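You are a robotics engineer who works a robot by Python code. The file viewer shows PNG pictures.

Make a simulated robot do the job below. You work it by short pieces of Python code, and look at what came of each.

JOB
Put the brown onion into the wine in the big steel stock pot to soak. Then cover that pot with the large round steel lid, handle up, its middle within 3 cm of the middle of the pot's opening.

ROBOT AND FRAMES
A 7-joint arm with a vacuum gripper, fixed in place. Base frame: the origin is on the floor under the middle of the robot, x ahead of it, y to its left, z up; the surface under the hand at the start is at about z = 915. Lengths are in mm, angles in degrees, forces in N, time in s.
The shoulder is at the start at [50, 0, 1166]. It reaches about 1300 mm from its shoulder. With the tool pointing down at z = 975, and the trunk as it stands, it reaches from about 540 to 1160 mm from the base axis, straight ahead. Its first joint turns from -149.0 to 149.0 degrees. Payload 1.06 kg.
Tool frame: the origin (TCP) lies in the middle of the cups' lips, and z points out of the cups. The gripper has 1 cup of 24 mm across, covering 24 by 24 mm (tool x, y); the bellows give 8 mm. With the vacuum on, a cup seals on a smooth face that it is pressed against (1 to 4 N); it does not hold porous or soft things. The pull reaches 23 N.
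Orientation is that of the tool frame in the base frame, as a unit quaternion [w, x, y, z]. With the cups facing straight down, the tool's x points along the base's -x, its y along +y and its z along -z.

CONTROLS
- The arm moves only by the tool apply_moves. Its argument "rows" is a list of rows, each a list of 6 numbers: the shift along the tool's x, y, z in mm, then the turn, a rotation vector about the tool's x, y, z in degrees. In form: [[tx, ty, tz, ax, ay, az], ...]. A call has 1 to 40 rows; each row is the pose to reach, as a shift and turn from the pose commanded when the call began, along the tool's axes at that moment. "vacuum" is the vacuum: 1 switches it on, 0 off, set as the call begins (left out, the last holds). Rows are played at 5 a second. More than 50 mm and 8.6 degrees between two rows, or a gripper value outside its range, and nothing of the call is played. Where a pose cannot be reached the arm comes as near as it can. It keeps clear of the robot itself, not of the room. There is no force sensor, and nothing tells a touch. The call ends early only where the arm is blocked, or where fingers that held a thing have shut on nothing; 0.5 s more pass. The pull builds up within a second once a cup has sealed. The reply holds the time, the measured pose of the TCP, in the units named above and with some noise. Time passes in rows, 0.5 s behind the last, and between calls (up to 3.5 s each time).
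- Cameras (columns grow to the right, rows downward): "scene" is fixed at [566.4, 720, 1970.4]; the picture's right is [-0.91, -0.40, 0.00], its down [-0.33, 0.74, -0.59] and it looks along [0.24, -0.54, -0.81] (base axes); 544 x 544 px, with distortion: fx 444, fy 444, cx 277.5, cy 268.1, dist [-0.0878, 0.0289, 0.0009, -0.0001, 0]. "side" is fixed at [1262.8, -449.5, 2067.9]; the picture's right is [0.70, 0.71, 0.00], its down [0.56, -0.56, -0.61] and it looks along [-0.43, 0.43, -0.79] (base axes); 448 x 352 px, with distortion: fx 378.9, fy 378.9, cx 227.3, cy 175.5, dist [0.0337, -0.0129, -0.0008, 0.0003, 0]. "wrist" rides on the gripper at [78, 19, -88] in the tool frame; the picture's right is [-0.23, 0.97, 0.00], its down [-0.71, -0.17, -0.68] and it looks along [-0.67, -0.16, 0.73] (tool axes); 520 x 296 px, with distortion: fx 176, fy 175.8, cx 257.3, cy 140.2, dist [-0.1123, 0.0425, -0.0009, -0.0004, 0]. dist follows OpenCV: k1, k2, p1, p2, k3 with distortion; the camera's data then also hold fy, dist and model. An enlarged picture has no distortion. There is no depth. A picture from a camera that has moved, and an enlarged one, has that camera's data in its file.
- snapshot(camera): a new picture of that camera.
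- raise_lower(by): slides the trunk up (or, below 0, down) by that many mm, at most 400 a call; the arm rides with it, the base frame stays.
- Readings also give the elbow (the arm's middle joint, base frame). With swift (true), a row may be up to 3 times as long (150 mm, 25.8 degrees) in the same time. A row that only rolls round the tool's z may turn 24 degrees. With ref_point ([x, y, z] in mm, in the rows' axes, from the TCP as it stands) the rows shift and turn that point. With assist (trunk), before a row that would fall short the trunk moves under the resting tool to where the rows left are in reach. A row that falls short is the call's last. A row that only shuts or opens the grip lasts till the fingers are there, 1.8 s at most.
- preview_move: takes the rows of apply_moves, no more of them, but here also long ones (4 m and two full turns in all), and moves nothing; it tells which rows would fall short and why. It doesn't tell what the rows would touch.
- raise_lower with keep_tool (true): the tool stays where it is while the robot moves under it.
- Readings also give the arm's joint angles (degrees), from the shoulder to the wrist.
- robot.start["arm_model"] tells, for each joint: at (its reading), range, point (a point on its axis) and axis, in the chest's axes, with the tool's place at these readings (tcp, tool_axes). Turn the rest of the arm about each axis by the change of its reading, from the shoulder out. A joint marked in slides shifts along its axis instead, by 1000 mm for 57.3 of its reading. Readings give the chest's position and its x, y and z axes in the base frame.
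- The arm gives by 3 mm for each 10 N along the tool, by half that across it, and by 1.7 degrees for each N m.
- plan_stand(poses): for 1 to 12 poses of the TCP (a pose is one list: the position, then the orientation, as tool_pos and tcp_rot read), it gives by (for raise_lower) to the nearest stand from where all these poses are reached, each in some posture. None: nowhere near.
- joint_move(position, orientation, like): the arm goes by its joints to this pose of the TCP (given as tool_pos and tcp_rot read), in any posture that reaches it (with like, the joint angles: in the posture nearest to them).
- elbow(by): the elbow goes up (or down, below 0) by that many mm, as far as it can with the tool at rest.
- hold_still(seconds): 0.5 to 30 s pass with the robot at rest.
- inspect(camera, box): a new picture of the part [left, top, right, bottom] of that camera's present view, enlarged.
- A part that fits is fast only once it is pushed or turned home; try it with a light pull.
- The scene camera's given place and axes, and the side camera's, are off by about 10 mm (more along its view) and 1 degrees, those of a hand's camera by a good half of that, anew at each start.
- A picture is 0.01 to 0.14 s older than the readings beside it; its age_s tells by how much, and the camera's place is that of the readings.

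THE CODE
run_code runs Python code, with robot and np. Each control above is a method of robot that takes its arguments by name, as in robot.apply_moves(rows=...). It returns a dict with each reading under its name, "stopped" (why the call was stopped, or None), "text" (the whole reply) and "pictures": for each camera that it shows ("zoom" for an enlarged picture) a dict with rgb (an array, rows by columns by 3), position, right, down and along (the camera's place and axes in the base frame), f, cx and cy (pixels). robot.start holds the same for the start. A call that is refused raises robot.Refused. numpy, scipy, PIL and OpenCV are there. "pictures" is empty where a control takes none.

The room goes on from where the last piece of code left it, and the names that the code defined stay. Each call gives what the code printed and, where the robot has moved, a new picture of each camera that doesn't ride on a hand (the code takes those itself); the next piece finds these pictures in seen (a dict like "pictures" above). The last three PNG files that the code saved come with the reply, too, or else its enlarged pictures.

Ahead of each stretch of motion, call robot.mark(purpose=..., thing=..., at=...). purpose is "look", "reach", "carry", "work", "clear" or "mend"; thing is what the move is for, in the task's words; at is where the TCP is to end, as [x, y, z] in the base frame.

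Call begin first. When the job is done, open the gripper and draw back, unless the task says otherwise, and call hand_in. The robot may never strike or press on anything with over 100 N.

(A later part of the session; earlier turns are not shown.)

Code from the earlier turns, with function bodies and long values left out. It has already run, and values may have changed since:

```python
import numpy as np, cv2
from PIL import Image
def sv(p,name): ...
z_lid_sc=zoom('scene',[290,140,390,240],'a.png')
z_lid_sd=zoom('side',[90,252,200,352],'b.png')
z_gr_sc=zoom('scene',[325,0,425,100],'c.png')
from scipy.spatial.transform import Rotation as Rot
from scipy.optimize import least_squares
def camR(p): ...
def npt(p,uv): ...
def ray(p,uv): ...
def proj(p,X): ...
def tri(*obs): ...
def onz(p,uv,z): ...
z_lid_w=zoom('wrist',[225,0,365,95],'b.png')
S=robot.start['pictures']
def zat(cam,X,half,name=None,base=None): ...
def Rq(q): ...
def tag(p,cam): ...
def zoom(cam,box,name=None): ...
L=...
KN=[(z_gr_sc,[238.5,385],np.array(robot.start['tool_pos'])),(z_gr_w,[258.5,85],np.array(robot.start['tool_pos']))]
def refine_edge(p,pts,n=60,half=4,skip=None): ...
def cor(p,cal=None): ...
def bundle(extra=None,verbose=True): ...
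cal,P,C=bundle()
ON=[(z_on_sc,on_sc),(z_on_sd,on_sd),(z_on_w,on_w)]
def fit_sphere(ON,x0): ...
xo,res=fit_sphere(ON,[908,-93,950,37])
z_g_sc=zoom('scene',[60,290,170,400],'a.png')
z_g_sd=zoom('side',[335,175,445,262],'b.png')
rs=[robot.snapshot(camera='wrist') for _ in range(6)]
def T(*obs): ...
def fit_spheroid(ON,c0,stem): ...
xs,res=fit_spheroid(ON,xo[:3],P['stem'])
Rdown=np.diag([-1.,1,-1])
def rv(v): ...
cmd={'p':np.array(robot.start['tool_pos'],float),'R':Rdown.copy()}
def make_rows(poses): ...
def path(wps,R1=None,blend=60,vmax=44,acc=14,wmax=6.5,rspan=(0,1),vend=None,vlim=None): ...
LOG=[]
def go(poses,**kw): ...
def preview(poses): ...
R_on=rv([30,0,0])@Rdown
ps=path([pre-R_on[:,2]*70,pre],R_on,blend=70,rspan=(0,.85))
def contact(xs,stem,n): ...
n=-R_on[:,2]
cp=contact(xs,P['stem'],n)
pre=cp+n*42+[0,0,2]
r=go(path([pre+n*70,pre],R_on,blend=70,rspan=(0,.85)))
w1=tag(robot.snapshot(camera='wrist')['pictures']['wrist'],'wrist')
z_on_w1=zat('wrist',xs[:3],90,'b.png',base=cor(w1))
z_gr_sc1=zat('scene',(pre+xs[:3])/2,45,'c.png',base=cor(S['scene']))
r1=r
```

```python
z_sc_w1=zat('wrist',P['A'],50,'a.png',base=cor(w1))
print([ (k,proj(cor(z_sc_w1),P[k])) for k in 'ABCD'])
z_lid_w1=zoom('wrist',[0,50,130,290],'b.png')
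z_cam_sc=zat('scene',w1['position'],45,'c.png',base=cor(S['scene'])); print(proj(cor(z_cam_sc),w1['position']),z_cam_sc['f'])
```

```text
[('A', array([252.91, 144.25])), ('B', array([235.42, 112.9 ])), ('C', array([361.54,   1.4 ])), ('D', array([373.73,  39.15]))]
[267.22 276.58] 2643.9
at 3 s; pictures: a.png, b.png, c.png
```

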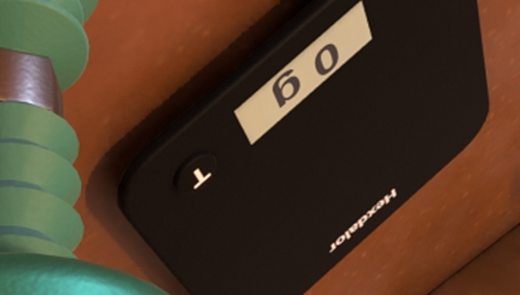

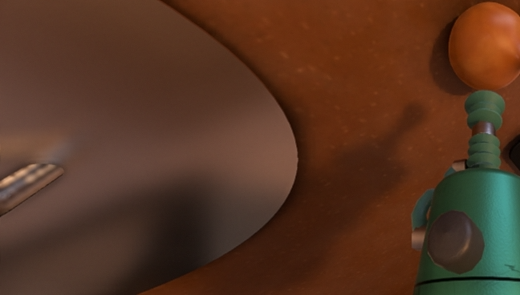

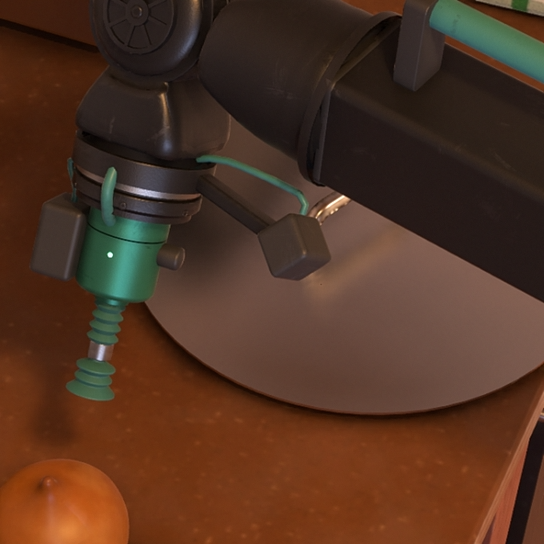

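```python
L['stem'].append((z_on_w1,[361,188])); L['stem'].append((z_gr_sc1,[246,294]))
for k,uv in zip('ABCD',([250,144],[234,112],[360,1],[372,39])): L[k].append((z_sc_w1,uv))
KN.append((z_gr_sc1,[290,202],np.array(r1['tool_pos'])))
ex=lambda P,C:[(P['wend'][2]-6.5-915)/3]
cal,P,C=bundle(ex); CAL=cal
on_w1=refine_edge(z_on_w1,[[255,42],[200,65],[168,110],[161,155],[180,212],[220,246],[300,238],[353,140],[340,97],[305,57]])
keep=np.array([not(u>318 and v>150) and not (v>244) for u,v in on_w1])
ON.append((z_on_w1,on_w1[keep]))
xs,res=fit_spheroid(ON,xs[:3],P['stem']); print(xs,res.std(), res[-keep.sum():].round(1))
cp=contact(xs,P['stem'],n); print(cp, R_on.T@(cp-np.array(r1['tool_pos'])))
```

```text
stem [910.74 -84.02 989.29] [0.64 0.8  0.55 0.17 0.17]
f1 [ 864.02 -338.59  932.26] [0.98 1.21 2.  ]
f2 [ 825.38 -421.56  931.86] [0.3  0.59 0.44]
A [1097.29  -45.73  931.04] [0.19 0.47 0.02 0.36]
B [1074.04  -51.47  931.45] [0.41 0.41 0.43 0.11]
C [1060.54    7.06  930.91] [0.51 0.33 0.23 0.03]
D [1083.67   12.8   931.41] [0.18 0.21 0.29 0.07]
wend [1064.28  147.78  918.83] [1.06 0.85 0.59]
wcol [955.84 158.98 924.79] [0.33 0.48 0.73]
mug [797.33 240.85 988.9 ] [0.25 0.25]
oil [ 781.23  123.09 1193.98] [0.42 0.42]
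s1 [ 217.17 -180.53  248.73] [1.09 1.17]
s2 [217.2  180.12 249.25] [1.12 1.19]
cap [1092.4   796.18  964.31] [0.19 0.19]
wine [ 880.71  689.97 1293.95] [0.35 0.35]
known scene [-0.28 -0.07  0.02]
known wrist [ 0.12 -0.28  0.17]
known scene [ 0.16  0.08 -0.01]
rim [ 870.71  457.87 1115.78  133.1 ] scene 0.06 0.71
rim [ 870.71  457.87 1115.78  133.1 ] side -0.05 0.6
lid [ 844.56 -380.79  920.9   134.91] scene 0.12 0.73
lid [ 844.56 -380.79  920.9   134.91] side -0.03 0.57
lid [ 844.56 -380.79  920.9   134.91] wrist -0.06 0.71
{'scene': array([  0.84,  -4.19, -13.54,  -0.32,  -0.78,  -0.29]), 'side': array([-2.4 , -0.14,  6.25, -0.45, -0.07,  0.13]), 'wrist': array([ 1.1 ,  2.41, -3.59,  1.01, -0.32,  0.38])}
sd [0.83 0.8  1.15] {'rim': array([1.31, 1.35, 1.28, 0.36]), 'lid': array([0.98, 0.91, 1.26, 0.34])}
[909.04 -93.86 941.94  37.22  32.83] 0.4214910201428447 [-0.5 -0.5 -0.3 -0.5 -0.2 -0.1 -0.1 -0.1  0.   0.   0.3  0.3  0.3  0.3 -0.  -0.   0.   0.   0.1  0.1  0.4  0.5  0.4  0.2  0.1  0.1  0.1  0.1  0.2
  0.3  0.1 -0.2 -0.3 -0.6 -0.5 -0.6 -0.4 -0.3 -0.1 -0.3 -0.3 -0.4 -0.3 -0.1 -0.1 -0.1]
[ 908.81 -115.08  969.93] [ 0.69 -1.25 41.39]
at 3 s; pictures: none, as the robot has not moved
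```

```python
tgt=cmd['p']+R_on@np.array([0.6,-1.2,46.8])
ps=path([tgt],acc=6,vmax=16); print(len(ps))
r=go(ps,vacuum=1); r2=r
w2=tag(robot.snapshot(camera='wrist')['pictures']['wrist'],'wrist')
z_on_w2=zoom('wrist',[150,60,370,200],'a.png')
z_gr_sc2=zat('scene',r['tool_pos'],45,'b.png',base=cor(S['scene']))
z_gr_sd2=zat('side',r['tool_pos'],38,'c.png',base=cor(S['side']))
print(proj(cor(z_on_w2),P['stem']),proj(cor(z_gr_sc2),P['stem']),proj(cor(z_gr_sd2),P['stem']))
```

```text
6
t: 5.0
tool_pos: [907.9, -111.4, 968.3]
tcp_rot: [0.002, -0.001, 0.965, 0.261]
joint angles: [13.7, 88.0, 11.6, 11.6, 29.4, -95.0, -13.1]
elbow: [811.4, -185.8, 1137.6]
joints allow a turn about the tool's z of: [180.0, -160.0]
trunk travel left (down, up): [-661.0, 49.0]
chest position: [-0.6, 0.5, 1166.4]
chest axes: [[1.0, -0.0002, 0.0004], [0.0002, 1.0, 0.0001], [-0.0004, -0.0001, 1.0]]
err [-0.31  2.07  0.63] [ 0.27 -0.25  0.05]
[357.17 153.89] [246.12 281.78] [262.17 126.81]
at 5 s; pictures: scene, side, a.png, b.png, c.png
```

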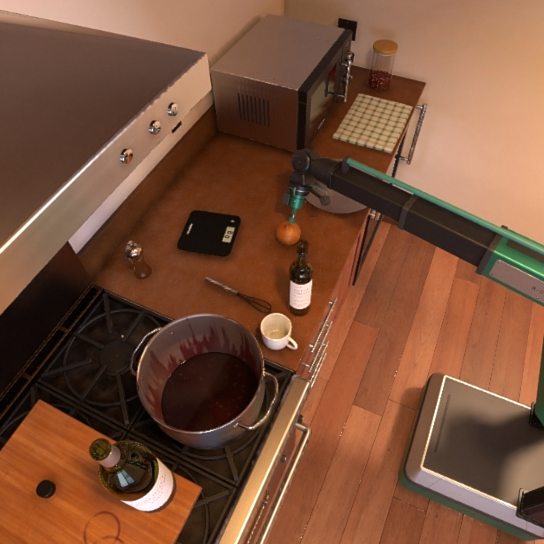

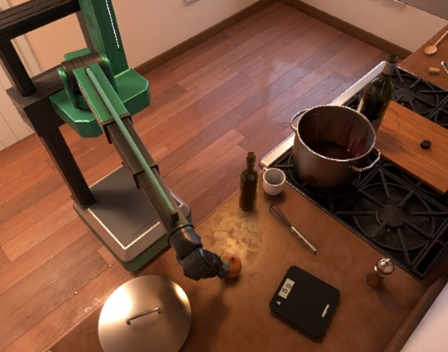

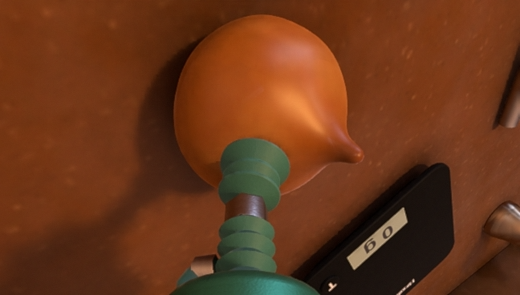

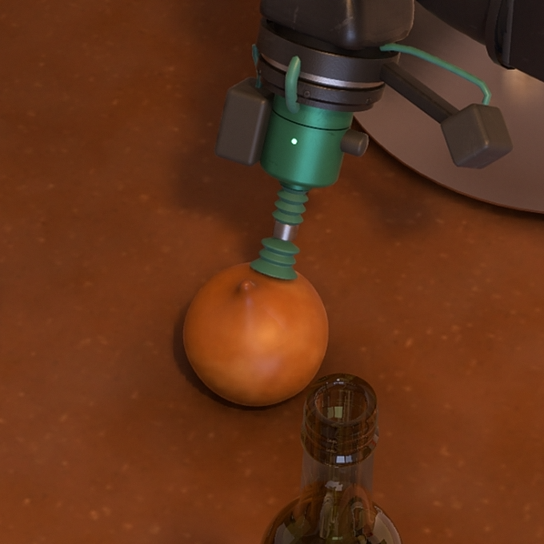

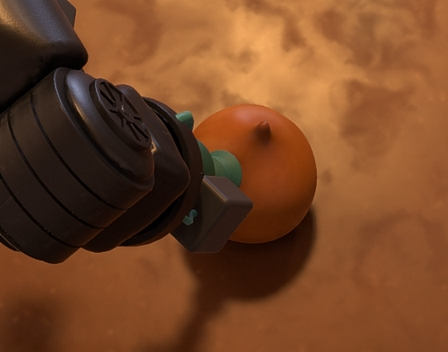

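```python
robot.mark(purpose='carry',thing='brown onion',at=[892,452,1004])
ps=path([cmd['p']+[0,0,90]],acc=7,vmax=30); print(len(ps))
r=go(ps); r3=r
z_on_w3=zoom('wrist',[150,60,370,200],'a.png')
z_gr_sc3=zat('scene',r['tool_pos'],45,'b.png',base=cor(S['scene']))
z_gr_sd3=zat('side',r['tool_pos'],38,'c.png',base=cor(S['side']))
```

```text
8
t: 6.8
tool_pos: [908.0, -112.3, 1055.7]
tcp_rot: [0.001, -0.002, 0.966, 0.258]
joint angles: [13.7, 93.8, 11.6, 11.6, 29.6, -100.1, -10.2]
elbow: [810.2, -186.9, 1218.6]
joints allow a turn about the tool's z of: [180.0, -160.0]
trunk travel left (down, up): [-661.0, 49.0]
chest position: [-0.1, 0.5, 1166.3]
chest axes: [[1.0, 0.0, -0.0001], [0.0, 1.0, 0.0001], [0.0001, -0.0001, 1.0]]
err [-0.21  1.17 -1.97] [-0.09 -0.17  0.19]
at 7 s; pictures: scene, side, a.png, b.png, c.png
```

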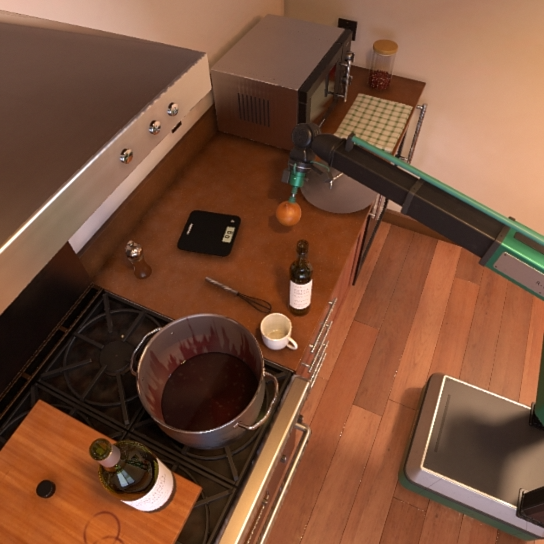

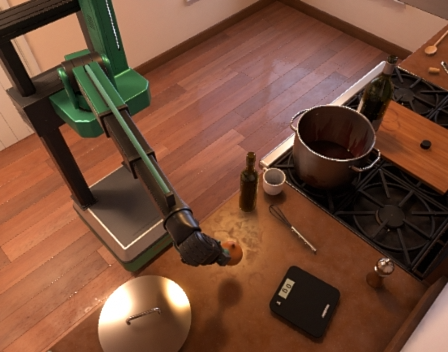

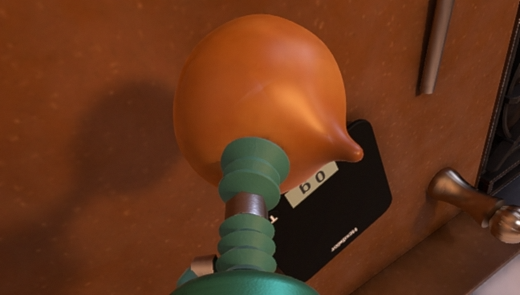

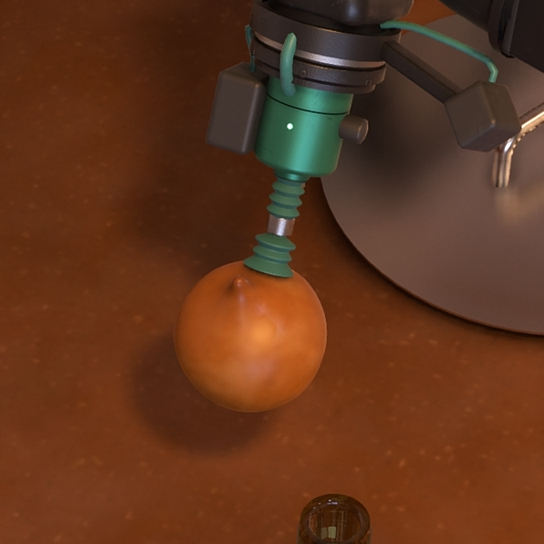

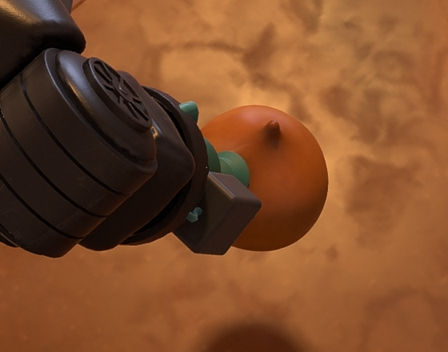

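```python
ps=path([[908,-50,1245],[893,453,1245],[893,453,1170]],Rdown,blend=[140,70],vmax=40,acc=10,rspan=(0,.7))
for p,R in ps: print(p,end=' ')
preview(ps+[(np.array([893,453,z]),Rdown) for z in (1130,1090,1050,1000)])
r=go(ps); r4=r
w4=tag(robot.snapshot(camera='wrist')['pictures']['wrist'],'wrist')
Image.fromarray(w4['rgb']).resize((1040,592),Image.LANCZOS).save('a.png')
z_pot_sc4=zoom('scene',[100,260,310,470],'b.png')
z_pot_sd4=zoom('side',[265,50,425,200],'c.png')
```

```text
[ 908.2  -111.64 1063.07] [ 908.19 -106.69 1077.68] [ 908.16  -98.61 1101.52] [ 908.09  -86.45 1134.23] [ 907.84  -67.58 1168.87] [ 907.35  -42.04 1198.88] [ 906.6   -10.14 1221.99] [ 905.65   26.36 1236.81] [ 904.56   65.15 1243.85] [ 903.39  104.59 1245.  ] [ 902.21  144.07 1245.  ] [ 901.04  183.54 1245.  ] [ 899.86  223.02 1245.  ] [ 898.68  262.5  1245.  ] [ 897.5   301.98 1245.  ] [ 896.33  341.45 1245.  ] [ 895.15  380.93 1245.  ] [ 894.    419.54 1238.33] [ 893.25  444.63 1215.04] [ 893.03  451.93 1191.08] [ 893.    452.99 1175.71] [ 893.  453. 1170.] 26 every row is in reach
t: 11.6
tool_pos: [894.0, 454.6, 1168.3]
tcp_rot: [-0.001, 0.0, 1.0, 0.004]
joint angles: [-28.3, 101.5, 14.3, 14.3, 0.3, -101.5, 28.2]
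elbow: [806.4, 407.7, 1344.4]
joints allow a turn about the tool's z of: [140.0, -200.0]
trunk travel left (down, up): [-661.0, 49.0]
chest position: [-0.2, 0.7, 1166.3]
chest axes: [[1.0, 0.0, 0.0], [0.0, 1.0, -0.0001], [0.0, 0.0001, 1.0]]
err [ 1.   1.6 -1.7] [0.46 0.11 0.  ]
at 12 s; pictures: scene, side, a.png, b.png, c.png
```

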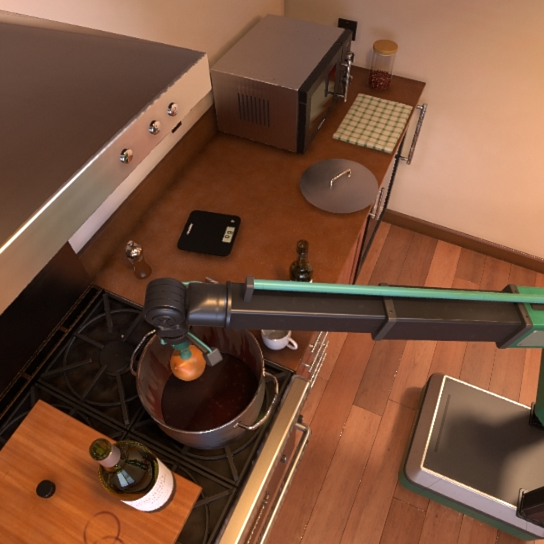

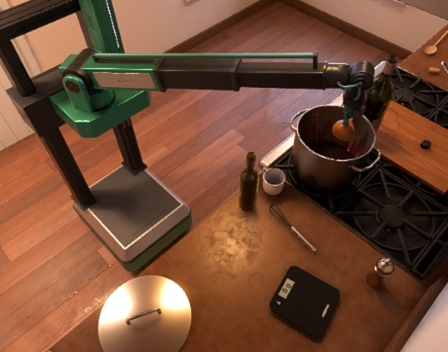

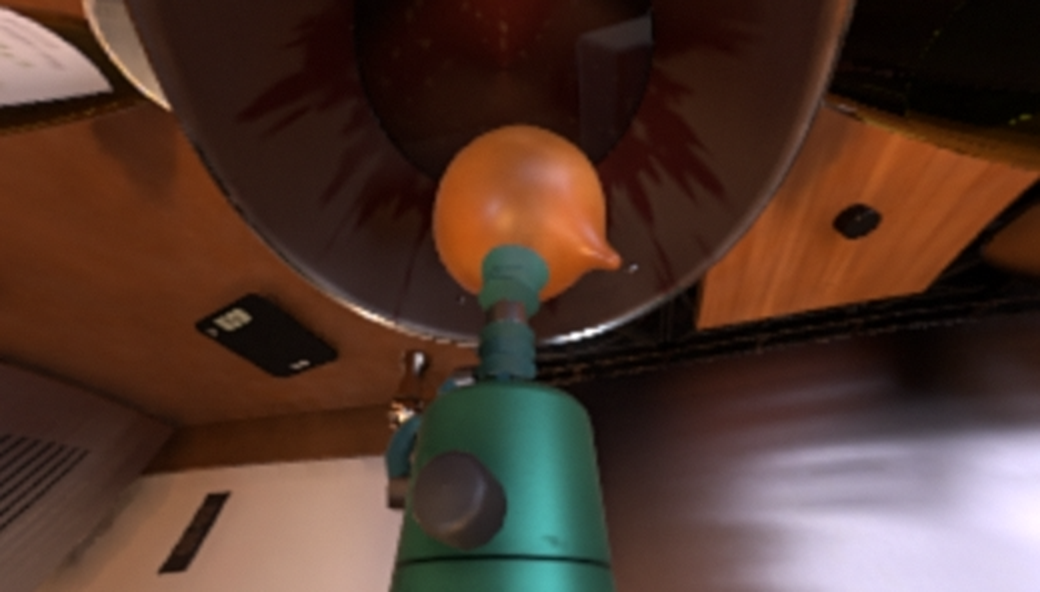

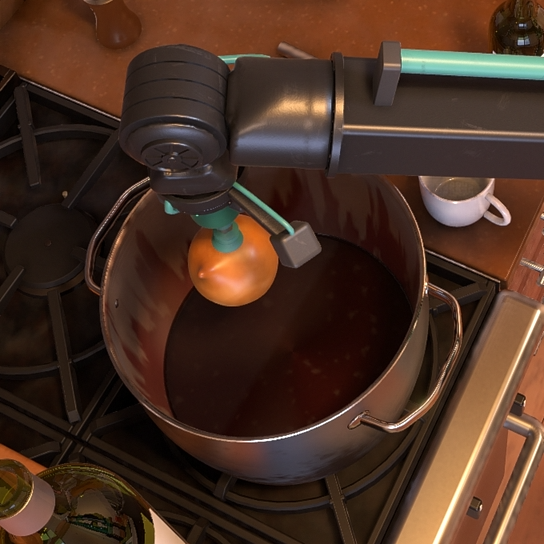

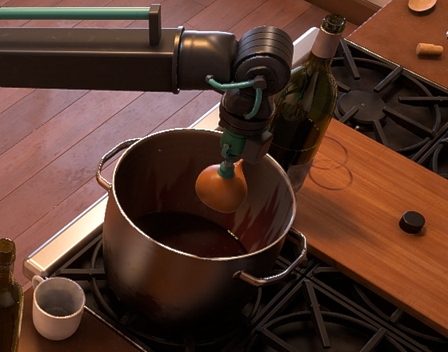

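```python
def circ(c,n=180):
    t=np.linspace(0,2*np.pi,n,endpoint=False); return np.c_[c[0]+c[3]*np.cos(t),c[1]+c[3]*np.sin(t),np.full(n,c[2])]
def overlay(p,sets,name,k=2):
    im=np.array(Image.fromarray(p['rgb']).resize((p['rgb'].shape[1]*k,p['rgb'].shape[0]*k),Image.LANCZOS)); q=cor(p)
    for X,col in sets:
        X=np.atleast_2d(X); X=X[(X-q['position'])@q['along']>10]
        for u,v in proj(q,X):
            if abs(u)<3000 and abs(v)<3000: cv2.circle(im,(int(round((u+.5)*k-.5)),int(round((v+.5)*k-.5))),1,col,-1)
    Image.fromarray(im).save(name)
zl4=zoom('wrist',[60,20,260,180]); zr4=zoom('wrist',[250,20,440,180])
sets=[(circ(C['rim']),(0,255,0)),(circ([C['rim'][0],C['rim'][1],939,121]),(0,255,255))]
overlay(zl4,sets,'a.png'); overlay(zr4,sets,'b.png')
zo_sd4=zat('side',np.array(r4['tool_pos'])-[0,0,20],38,'c.png',base=cor(S['side']))
zo_sc4=zat('scene',np.array(r4['tool_pos'])-[0,0,20],45,base=cor(S['scene']))
def sil(p,c,rad=36):
    q=cor(p); d=c-q['position']; d/=np.linalg.norm(d); a=np.cross(d,[0,0,1]); a/=np.linalg.norm(a); b=np.cross(d,a)
    t=np.linspace(0,2*np.pi,20,endpoint=False); return refine_edge(p,proj(q,c+rad*(np.outer(np.cos(t),a)+np.outer(np.sin(t),b))),half=10)
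c4=np.array(r4['tool_pos'])-[0,0,30]
x4,res=fit_sphere([(p,sil(p,c4)) for p in (zo_sd4,zo_sc4)],np.r_[c4,36]); print(x4,res.std(),x4[:3]-r4['tool_pos'])
```

```text
[ 896.39  455.64 1138.28   36.21] 2.6188346000232388 [  2.39   1.04 -30.02]
at 12 s; pictures: a.png, b.png, c.png
```

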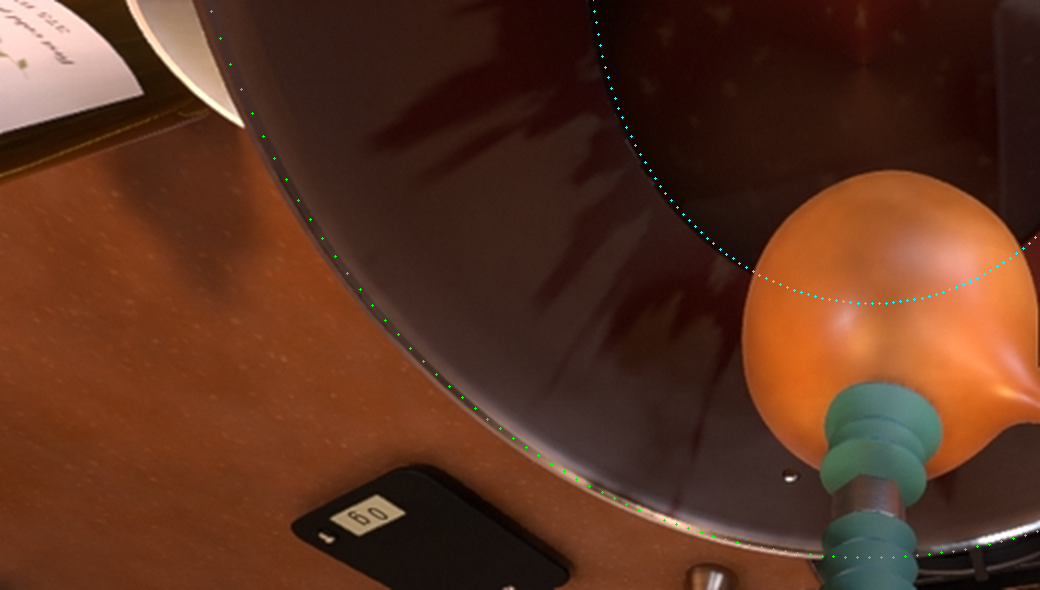

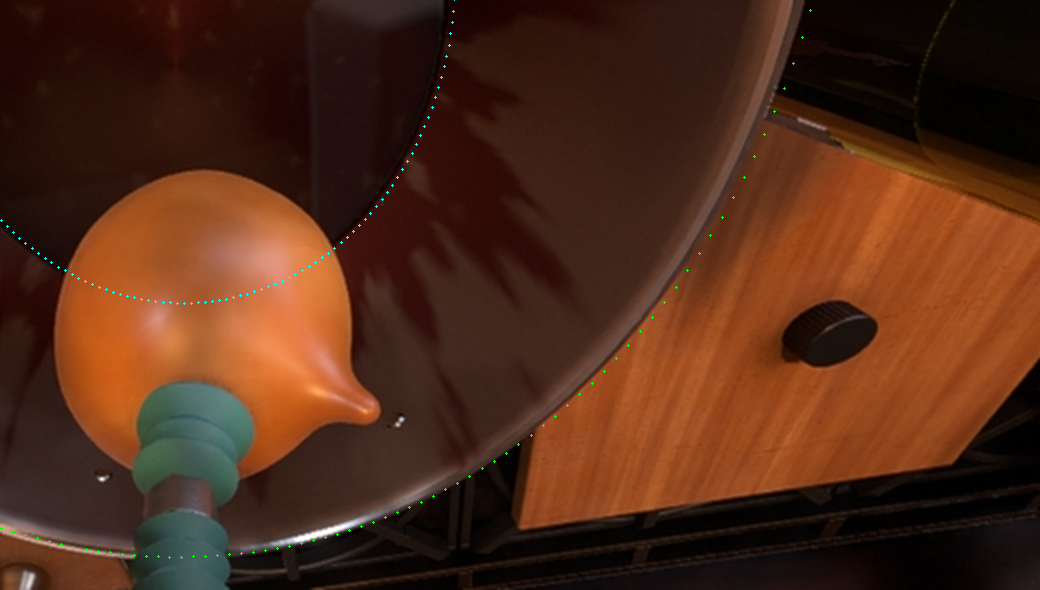

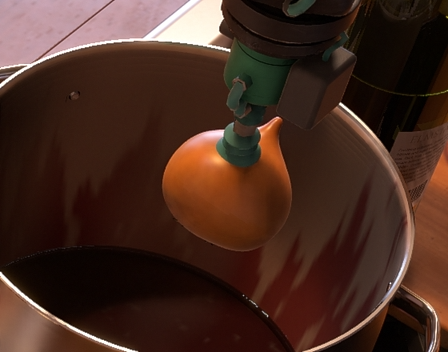

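```python
ps=path([[892,452,1000]],acc=7,vmax=32,vlim=lambda g,Lt:np.maximum(7,(Lt-g)*0.55)); print(len(ps),[round(p[2]) for p,R in ps])
r=go(ps); r5=r
w5=tag(robot.snapshot(camera='wrist')['pictures']['wrist'],'wrist')
z_on_w5=zoom('wrist',[150,60,370,200],'a.png')
z_pot_sc5=zoom('scene',[120,295,290,465],'b.png')
z_pot_sd5=zoom('side',[275,85,395,195],'c.png')
```

```text
11 [1166, 1156, 1139, 1115, 1084, 1054, 1032, 1018, 1011, 1004, 1000]
t: 14.0
tool_pos: [892.0, 453.6, 1005.2]
tcp_rot: [0.003, 0.0, 1.0, 0.001]
joint angles: [-28.3, 91.8, 13.7, 13.7, 0.0, -91.6, 28.2]
elbow: [803.7, 405.8, 1192.0]
joints allow a turn about the tool's z of: [140.0, -200.0]
trunk travel left (down, up): [-661.0, 49.0]
chest position: [-0.9, -1.6, 1166.7]
chest axes: [[1.0, -0.0001, 0.0011], [0.0001, 1.0, 0.0006], [-0.0011, -0.0006, 1.0]]
err [0.  1.6 5.2] [ 0.11 -0.34 -0.  ]
at 14 s; pictures: scene, side, a.png, b.png, c.png
```

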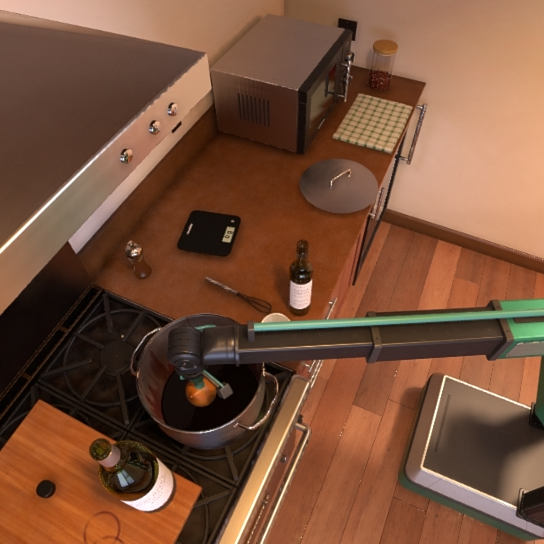

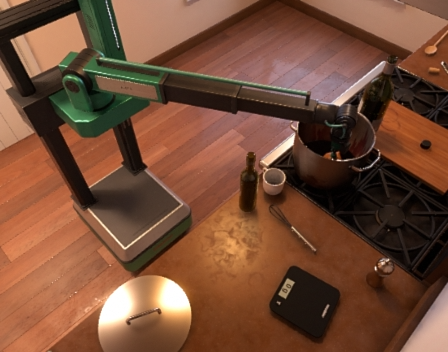

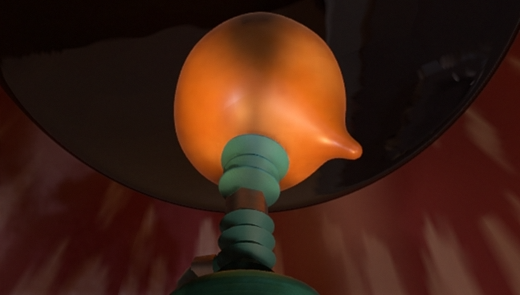

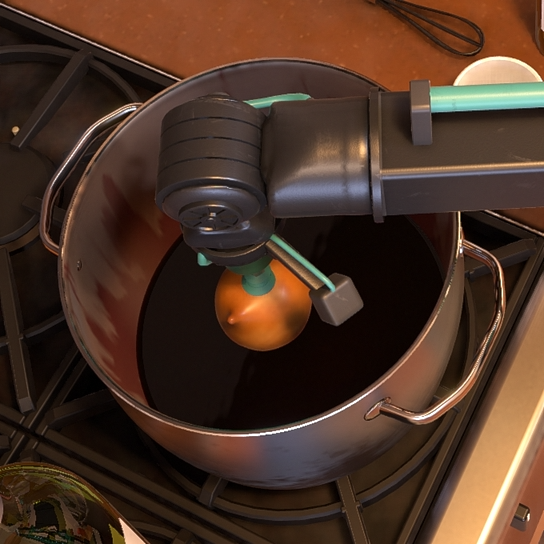

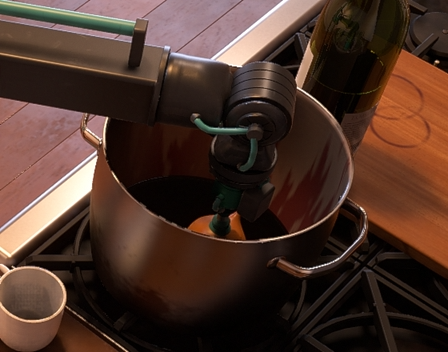

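```python
zo_sc5=zat('scene',np.array(r5['tool_pos'])-[0,0,30],45,'a.png',base=cor(S['scene']))
z_arm5=zoom('side',[275,95,350,154],'b.png')
z_w5=zoom('wrist',[205,95,315,165],'c.png')
# heights on the gripper and of the lid's handle
for h in (0,10,20,30,40,50,60,70,80): print(h,proj(cor(z_gr_sc),np.array(robot.start['tool_pos'])+[0,0,h]))
print('bar +y',T((z_lid_sc,[232,213]),(z_lid_sd,[262,204]),(z_lid_w,[290,135])))
print('bar -y',T((z_lid_sc,[312,165]),(z_lid_sd,[171,234]),(z_lid_w,[200,115])))
```

```text
0 [239.03 385.02]
10 [242.   367.75]
20 [245.01 350.24]
30 [248.06 332.5 ]
40 [251.15 314.53]
50 [254.28 296.31]
60 [257.45 277.84]
70 [260.67 259.11]
80 [263.93 240.13]
bar +y (array([ 860.18, -348.37,  967.32]), [1.4, 3.2, 2.3])
bar -y (array([ 829.15, -413.68,  965.91]), [0.7, 1.8, 2.0])
at 14 s; pictures: a.png, b.png, c.png
```

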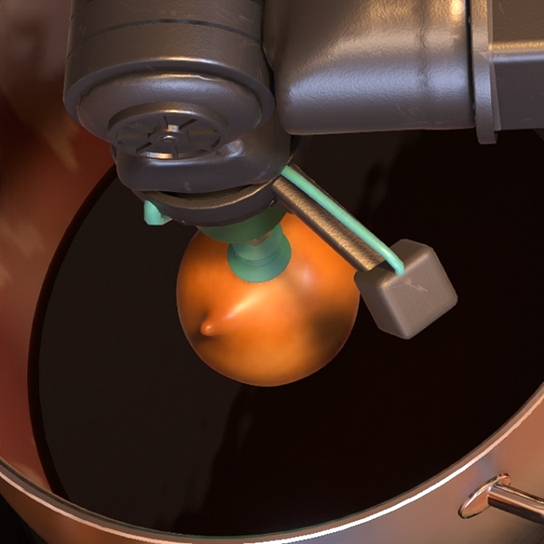

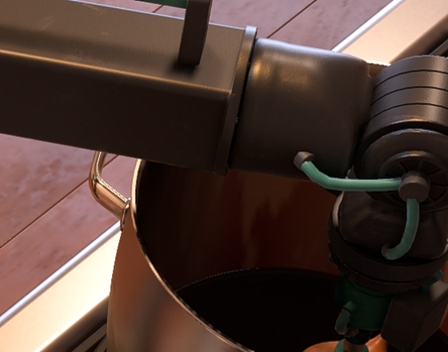

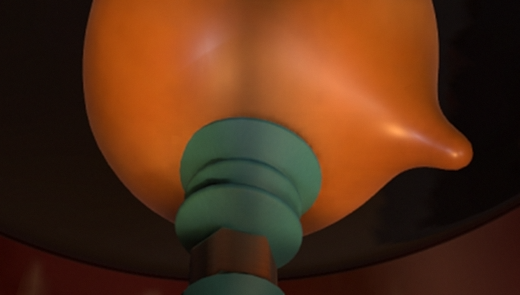

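```python
robot.mark(purpose='clear',thing='brown onion',at=[892,452,1180])
p0=cmd['p'].copy()
ps=[(p0+[0,0,dz],Rdown) for dz in (3,5,7,12,24,46,78,114,146,168,180)]
r=go(ps,vacuum=0); r6=r
w6=tag(robot.snapshot(camera='wrist')['pictures']['wrist'],'wrist')
zl6=zoom('wrist',[60,0,260,180]); zr6=zoom('wrist',[250,0,440,180])
overlay(zl6,sets,'a.png'); overlay(zr6,sets,'b.png')
z_pot_sc6=zoom('scene',[120,295,290,465],'c.png')
```

```text
t: 16.6
tool_pos: [891.7, 454.8, 1181.3]
tcp_rot: [-0.002, -0.001, 1.0, 0.0]
joint angles: [-28.4, 102.2, 14.3, 14.3, 0.0, -102.4, 28.3]
elbow: [805.0, 406.5, 1352.8]
joints allow a turn about the tool's z of: [140.0, -200.0]
trunk travel left (down, up): [-661.0, 49.0]
chest position: [0.3, 0.4, 1166.2]
chest axes: [[1.0, 0.0, 0.0001], [0.0, 1.0, -0.0001], [-0.0001, 0.0001, 1.0]]
err [-0.3  2.8  1.3] [0.   0.23 0.11]
at 17 s; pictures: scene, side, a.png, b.png, c.png
```

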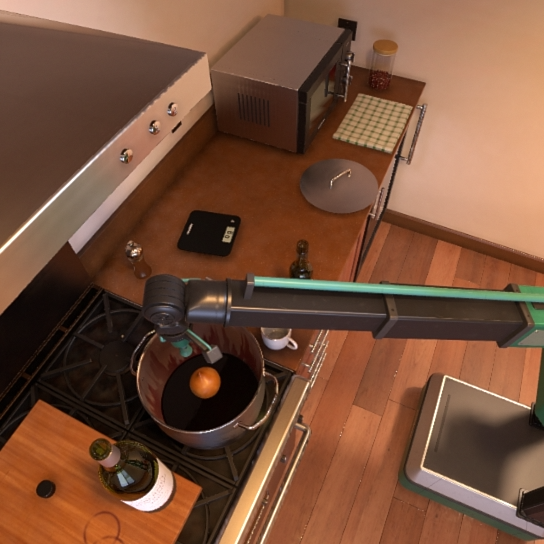

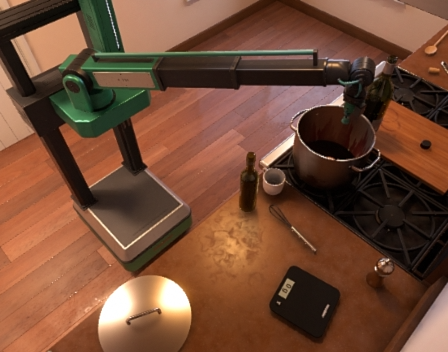

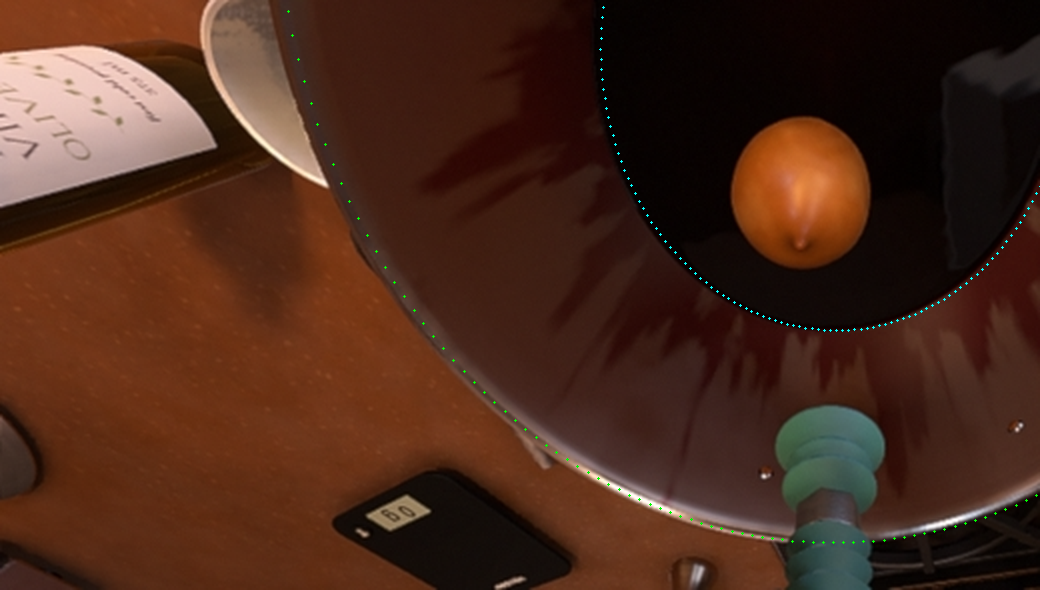

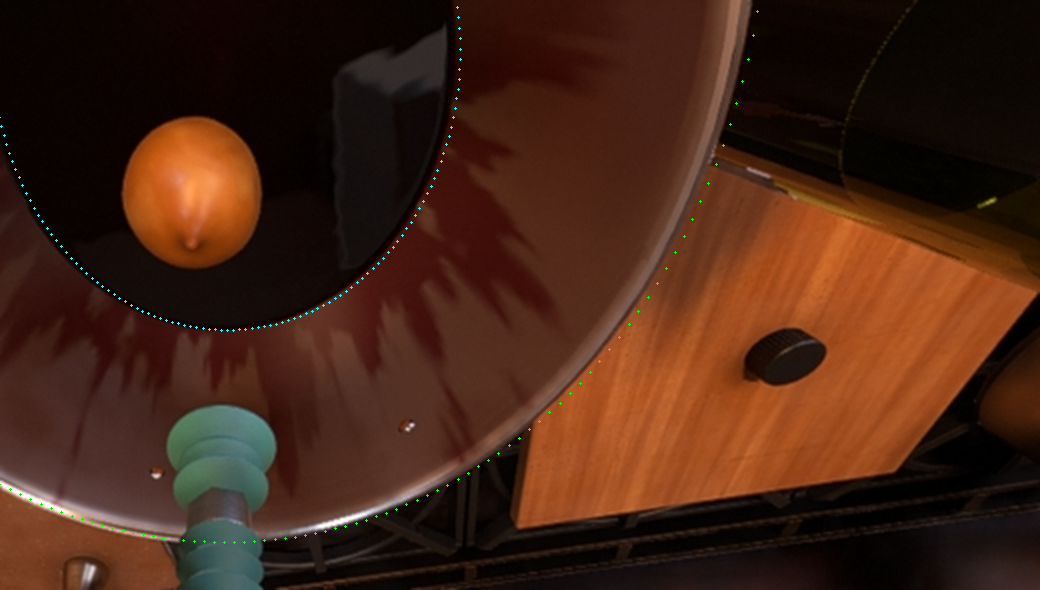

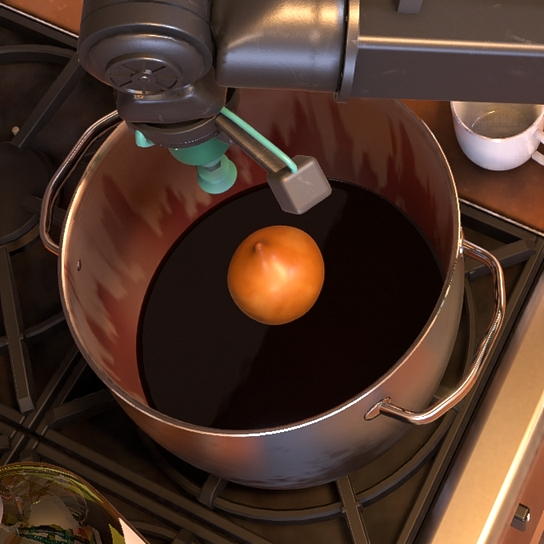

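```python
rimL=np.array([[270,3],[281,55],[299,110],[327,187],[379,275],[440,355],[500,415],[560,463],[640,506],[720,532],[780,541]],float)/2-.25
rimR=np.array([[752,3],[741,70],[722,140],[690,215],[650,285],[600,352],[535,420],[470,466],[400,504],[330,531],[270,540]],float)/2-.25
for p,pts in ((zl6,rimL),(zr6,rimR)):
    Q=onz(cor(p),pts,C['rim'][2]); print(np.linalg.norm(Q[:,:2]-C['rim'][:2],axis=1))
print('onion in pot',T((zl6,[400.5,96]),(z_pot_sc6,[276,275])),T((zl6,[400,123]),(z_pot_sc6,[258,246])))
hd=(P['f1']-P['f2']); hd[2]=0; hd/=np.linalg.norm(hd); hn=np.array([-hd[1],hd[0],0]); print(hd,hn)
lc=np.array([844.6,-380.6,933.5]); gp=lc+hn*19.5; print(gp)
R_lid=rv(np.cross([0,0,1],hn)*1.5)@Rdown; print(-R_lid[:,2])
robot.mark(purpose='reach',thing='large round steel lid',at=[float(v) for v in gp])
pre=gp-R_lid[:,2]*58+[0,-1.2,0]
ps=path([[890,330,1215],[870,-60,1215],pre+[0,0,70],pre],R_lid,blend=[60,120,60],vmax=46,acc=14)
for p,R in ps: print(p,end=' ')
preview(ps)
r=go(ps); r7=r
w7=tag(robot.snapshot(camera='wrist')['pictures']['wrist'],'wrist')
z_lid_w7=zoom('wrist',[160,50,360,164],'a.png')
z_lid_sc7=zat('scene',lc+[0,0,30],46,'b.png',base=cor(S['scene']))
z_lid_sd7=zat('side',lc+[0,0,30],50,'c.png',base=cor(S['side']))
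for p in (z_lid_w7,z_lid_sc7,z_lid_sd7): print(proj(cor(p),np.array([P['f1'],P['f2'],r['tool_pos']])).tolist())
```

```text
[136.37 136.66 136.43 137.31 136.39 136.1  136.07 137.08 136.74 135.81 134.37]
[131.83 132.16 132.43 132.   131.46 130.9  131.37 130.43 131.29 134.   133.29]
onion in pot (array([896.9 , 433.6 , 951.82]), [2.4, 2.4]) (array([913.85, 428.04, 979.99]), [0.3, 0.3])
[0.42 0.91 0.  ] [-0.91  0.42  0.  ]
[ 826.92 -372.37  933.5 ]
[-0.02  0.01  1.  ]
[ 891.88  444.68 1182.1 ] [ 891.56  424.86 1187.79] [ 891.02  392.5  1197.07] [ 890.11  350.05 1207.44] [ 888.59  306.1  1213.48] [ 886.5   261.78 1215.  ] [ 884.23  217.43 1215.  ] [ 881.95  173.08 1215.  ] [ 879.68  128.72 1215.  ] [ 877.4    84.37 1215.  ] [ 875.06   40.03 1214.62] [ 872.15   -4.13 1211.14] [ 868.57  -47.78 1203.87] [ 864.33  -90.57 1192.81] [ 859.47 -132.16 1178.06] [ 854.05 -172.31 1159.9 ] [ 848.43 -211.86 1140.5 ] [ 842.81 -251.41 1121.1 ] [ 837.19 -290.96 1101.69] [ 831.61 -330.22 1081.75] [ 827.29 -360.64 1051.24] [ 825.74 -371.57 1019.65] [ 825.55 -372.93  999.1 ] [ 825.55 -372.93  991.48] 24 every row is in reach
t: 21.8
tool_pos: [824.5, -370.9, 989.6]
tcp_rot: [0.012, -0.002, 1.0, -0.004]
joint angles: [25.6, 91.1, 10.7, 10.7, 0.1, -89.7, -25.8]
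elbow: [728.6, -324.9, 1181.3]
joints allow a turn about the tool's z of: [190.0, -140.0]
trunk travel left (down, up): [-661.0, 49.0]
chest position: [0.4, 0.2, 1166.2]
chest axes: [[1.0, 0.0, 0.0], [0.0, 1.0, 0.0001], [0.0, -0.0001, 1.0]]
err [-1.05  2.03 -1.88] [ 0.17 -0.01  0.23]
[[347.87658076109153, 186.4467609743525], [130.66452262105867, 150.40818170103233], [251.49935169485792, 222.76756605330255]]
[[209.44661959783735, 352.4925324174682], [319.8491882058154, 281.6978675366847], [304.29432020250346, 261.3969127176497]]
[[303.8939739038333, 176.88022577886562], [165.62684284918424, 225.97183152564907], [211.4826455855138, 139.51234896761133]]
at 22 s; pictures: scene, side, a.png, b.png, c.png
```

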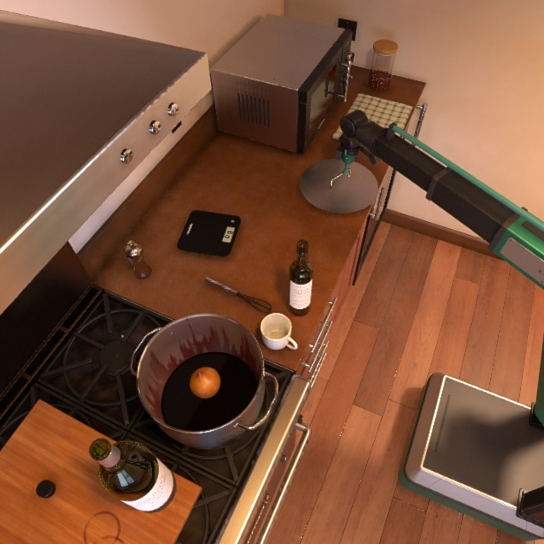

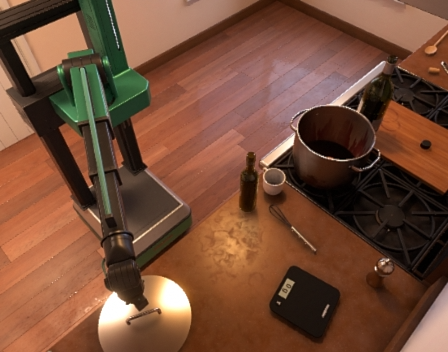

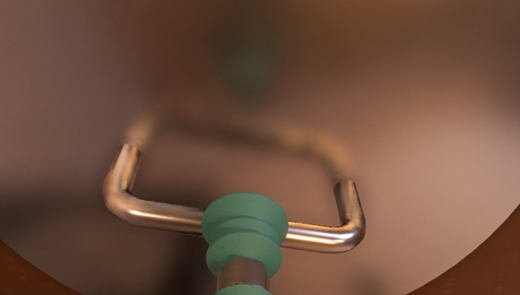

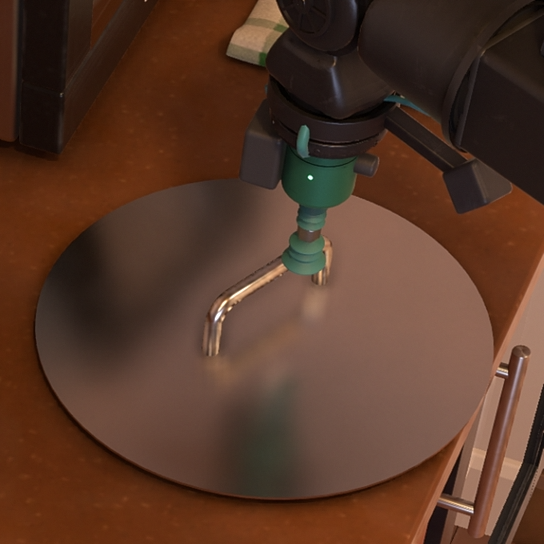

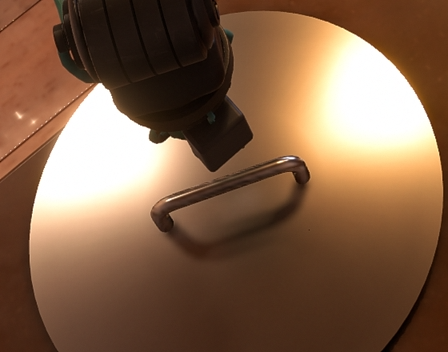

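```python
# onion in the pot, size known
zo_sc7=zat('scene',np.array([895,435,958.]),45,'a.png',base=cor(S['scene']))
c=np.array([896.,434,955])
OO=[(zl6,refine_edge(zl6,np.array([[803,116],[750,140],[731,192],[752,245],[803,269],[852,245],[871,192],[852,138]])/2)),(zo_sc7,sil(zo_sc7,c))]
xp,res=fit_sphere(OO,np.r_[c,37]); print('free',xp,res.std())
def f(x):
    r=[]
    for p,pts in OO:
        o,d=ray(cor(p),pts); v=x[:3]-o; r+=list(np.linalg.norm(v-d*(d@v)[:,None],axis=1)-36.9)
    return np.array(r)
s=least_squares(f,c,loss='soft_l1'); print('fixed r',s.x,s.fun.std())
# handle
z_h_w=zoom('wrist',[195,95,315,160],'b.png'); z_h_sd=zat('side',lc+[0,0,25],37,'c.png',base=cor(S['side']))
print(proj(cor(z_h_w),np.array([P['f1'],P['f2'],r7['tool_pos']])))
```

```text
free [897.52 433.24 952.9   37.67] 1.2075849938394496
fixed r [896.11 434.38 958.06] 1.237354731397618
[[435.48 119.83]
 [ 59.63  57.47]
 [268.71 182.67]]
at 22 s; pictures: a.png, b.png, c.png
```

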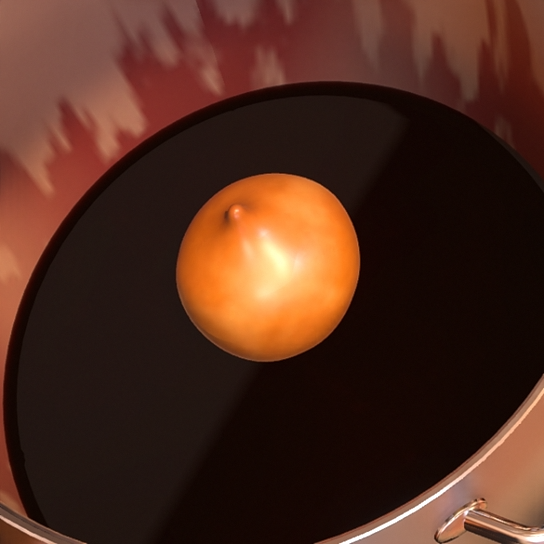

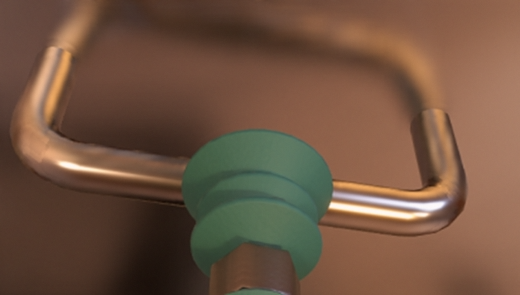

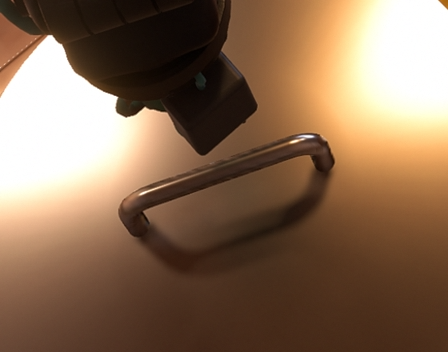

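```python
Rct=camR({'right':[-0.23,0.97,0],'down':[-0.71,-0.17,-0.68],'along':[-0.67,-0.16,0.73]})
prs=[(S['wrist'],robot.start),(w1,r1),(w2,r2),(z_on_w3,r3),(w4,r4),(w5,r5),(w6,r6),(w7,r7)]
Rs=Rot.from_matrix([Rq(r['tcp_rot']).T@camR(p) for p,r in prs]); Rct=Rs.mean().as_matrix()
print(np.degrees((Rs*Rs.mean().inv()).as_rotvec()))
off=np.array([Rq(r['tcp_rot']).T@(p['position']-np.array(r['tool_pos'])) for p,r in prs]); print(off,off.mean(0))
# bar axis as a line: centre-line points in several views
obs=[(z_h_w,[[80,166],[130,173.5],[175,180],[340,205.5],[390,211.5]]),(z_h_sd,[[150,197],[220,173],[290,149]]),(z_lid_sc,[[245,206],[272,189],[300,172]]),(z_lid_w,[[215,118.5],[250,127],[280,134]])]
def fb(x,show=False):
    d=np.array([np.cos(x[1]),np.sin(x[1]),0]); nn=np.array([-d[1],d[0],0]); A=np.r_[lc[:2],x[2]]+nn*x[0]; r=[]
    for p,pts in obs:
        o,dd=ray(cor(p),np.array(pts,float)); m=np.cross(dd,d); m/=np.linalg.norm(m,axis=1)[:,None]; r+=list(m@(A-o))
    return np.array(r)
s=least_squares(fb,[0,np.arctan2(hd[1],hd[0]),966]); print(s.x,np.degrees(s.x[1]),s.fun)
print('f1',T((z_h_w,[431,120]),(z_h_sd,[324,164]),(z_lid_sc7,[210,353])))
print('f2',T((z_h_w,[58,55]),(z_h_sd,[139,229]),(z_lid_sc7,[319,282])))
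q=cor(z_h_w); dep=(np.r_[lc[:2],966]-q['position'])@q['along']; print('bar dia',47/q['f']*dep)
tcpw=w7['position']-camR(w7)@Rct.T@off.mean(0); print(tcpw,proj(q,tcpw),(tcpw-lc)@hn,(tcpw-lc)@hd)
print('cup',T((z_h_w,[257.5,180]),(z_lid_sc7,[304,261])))
```

```text
[[-0.01  0.03  0.03]
 [ 0.1  -0.14  0.03]
 [-0.02  0.08 -0.07]
 [-0.24 -0.05  0.06]
 [ 0.04 -0.01 -0.1 ]
 [-0.01  0.06 -0.1 ]
 [ 0.06 -0.04  0.03]
 [ 0.07  0.08  0.11]]
[[ 77.22  20.7  -88.75]
 [ 78.01  20.32 -87.62]
 [ 77.05  17.73 -89.96]
 [ 77.44  19.29 -89.77]
 [ 78.08  20.41 -88.18]
 [ 78.78  18.87 -87.44]
 [ 78.11  20.06 -87.29]
 [ 76.81  18.81 -88.92]] [ 77.69  19.52 -88.49]
[ -0.49   1.13 967.32] 64.57159220076036 [-0.11 -0.1  -0.04 -0.14  0.19  0.06  0.06  0.07  0.09  0.04  0.32 -0.04 -0.2  -0.16]
f1 (array([ 863.96, -339.63,  931.49]), [0.4, 0.3, 0.4])
f2 (array([ 825.46, -421.74,  931.23]), [0.5, 0.2, 0.4])
bar dia 9.733477479423454
[ 825.21 -371.88  989.97] [263.97 188.34] 21.261861442693544 -0.2831868463261326
cup (array([ 825.16, -373.03,  987.79]), [0.1, 0.1])
at 22 s; pictures: none, as the robot has not moved
```

```python
a=R_lid[:,2]; p0=cmd['p'].copy()
ps=path([p0+a*38-hn*0.3,p0+a*54-hn*1.6,p0+a*60.8-hn*1.6],blend=5,acc=6,vmax=18,vlim=lambda g,Lt:np.maximum(5,(Lt-g)*0.8)); print(len(ps))
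r=go(ps,vacuum=1); r8=r
w8=tag(robot.snapshot(camera='wrist')['pictures']['wrist'],'wrist')
Image.fromarray(w8['rgb']).resize((1040,592),Image.LANCZOS).save('a.png')
z_cup8=zoom('wrist',[200,110,310,200],'c.png')
z_lid_sc8=zat('scene',lc+[0,0,30],46,'b.png',base=cor(S['scene']))
zl8=zoom('wrist',[40,80,260,260]); zr8=zoom('wrist',[260,80,480,260])
```

```text
7
t: 23.6
tool_pos: [827.7, -372.5, 936.3]
tcp_rot: [0.014, -0.001, 1.0, -0.005]
joint angles: [25.6, 87.4, 10.9, 10.9, 0.1, -85.7, -25.8]
elbow: [735.1, -328.3, 1131.0]
joints allow a turn about the tool's z of: [190.0, -140.0]
trunk travel left (down, up): [-661.0, 49.0]
chest position: [-1.3, 0.1, 1166.4]
chest axes: [[1.0, 0.0002, 0.0011], [-0.0002, 1.0, -0.0006], [-0.0011, 0.0006, 1.0]]
err [-0.74  1.77  5.6 ] [ 0.06 -0.24  0.12]
at 24 s; pictures: scene, side, a.png, c.png, b.png
```

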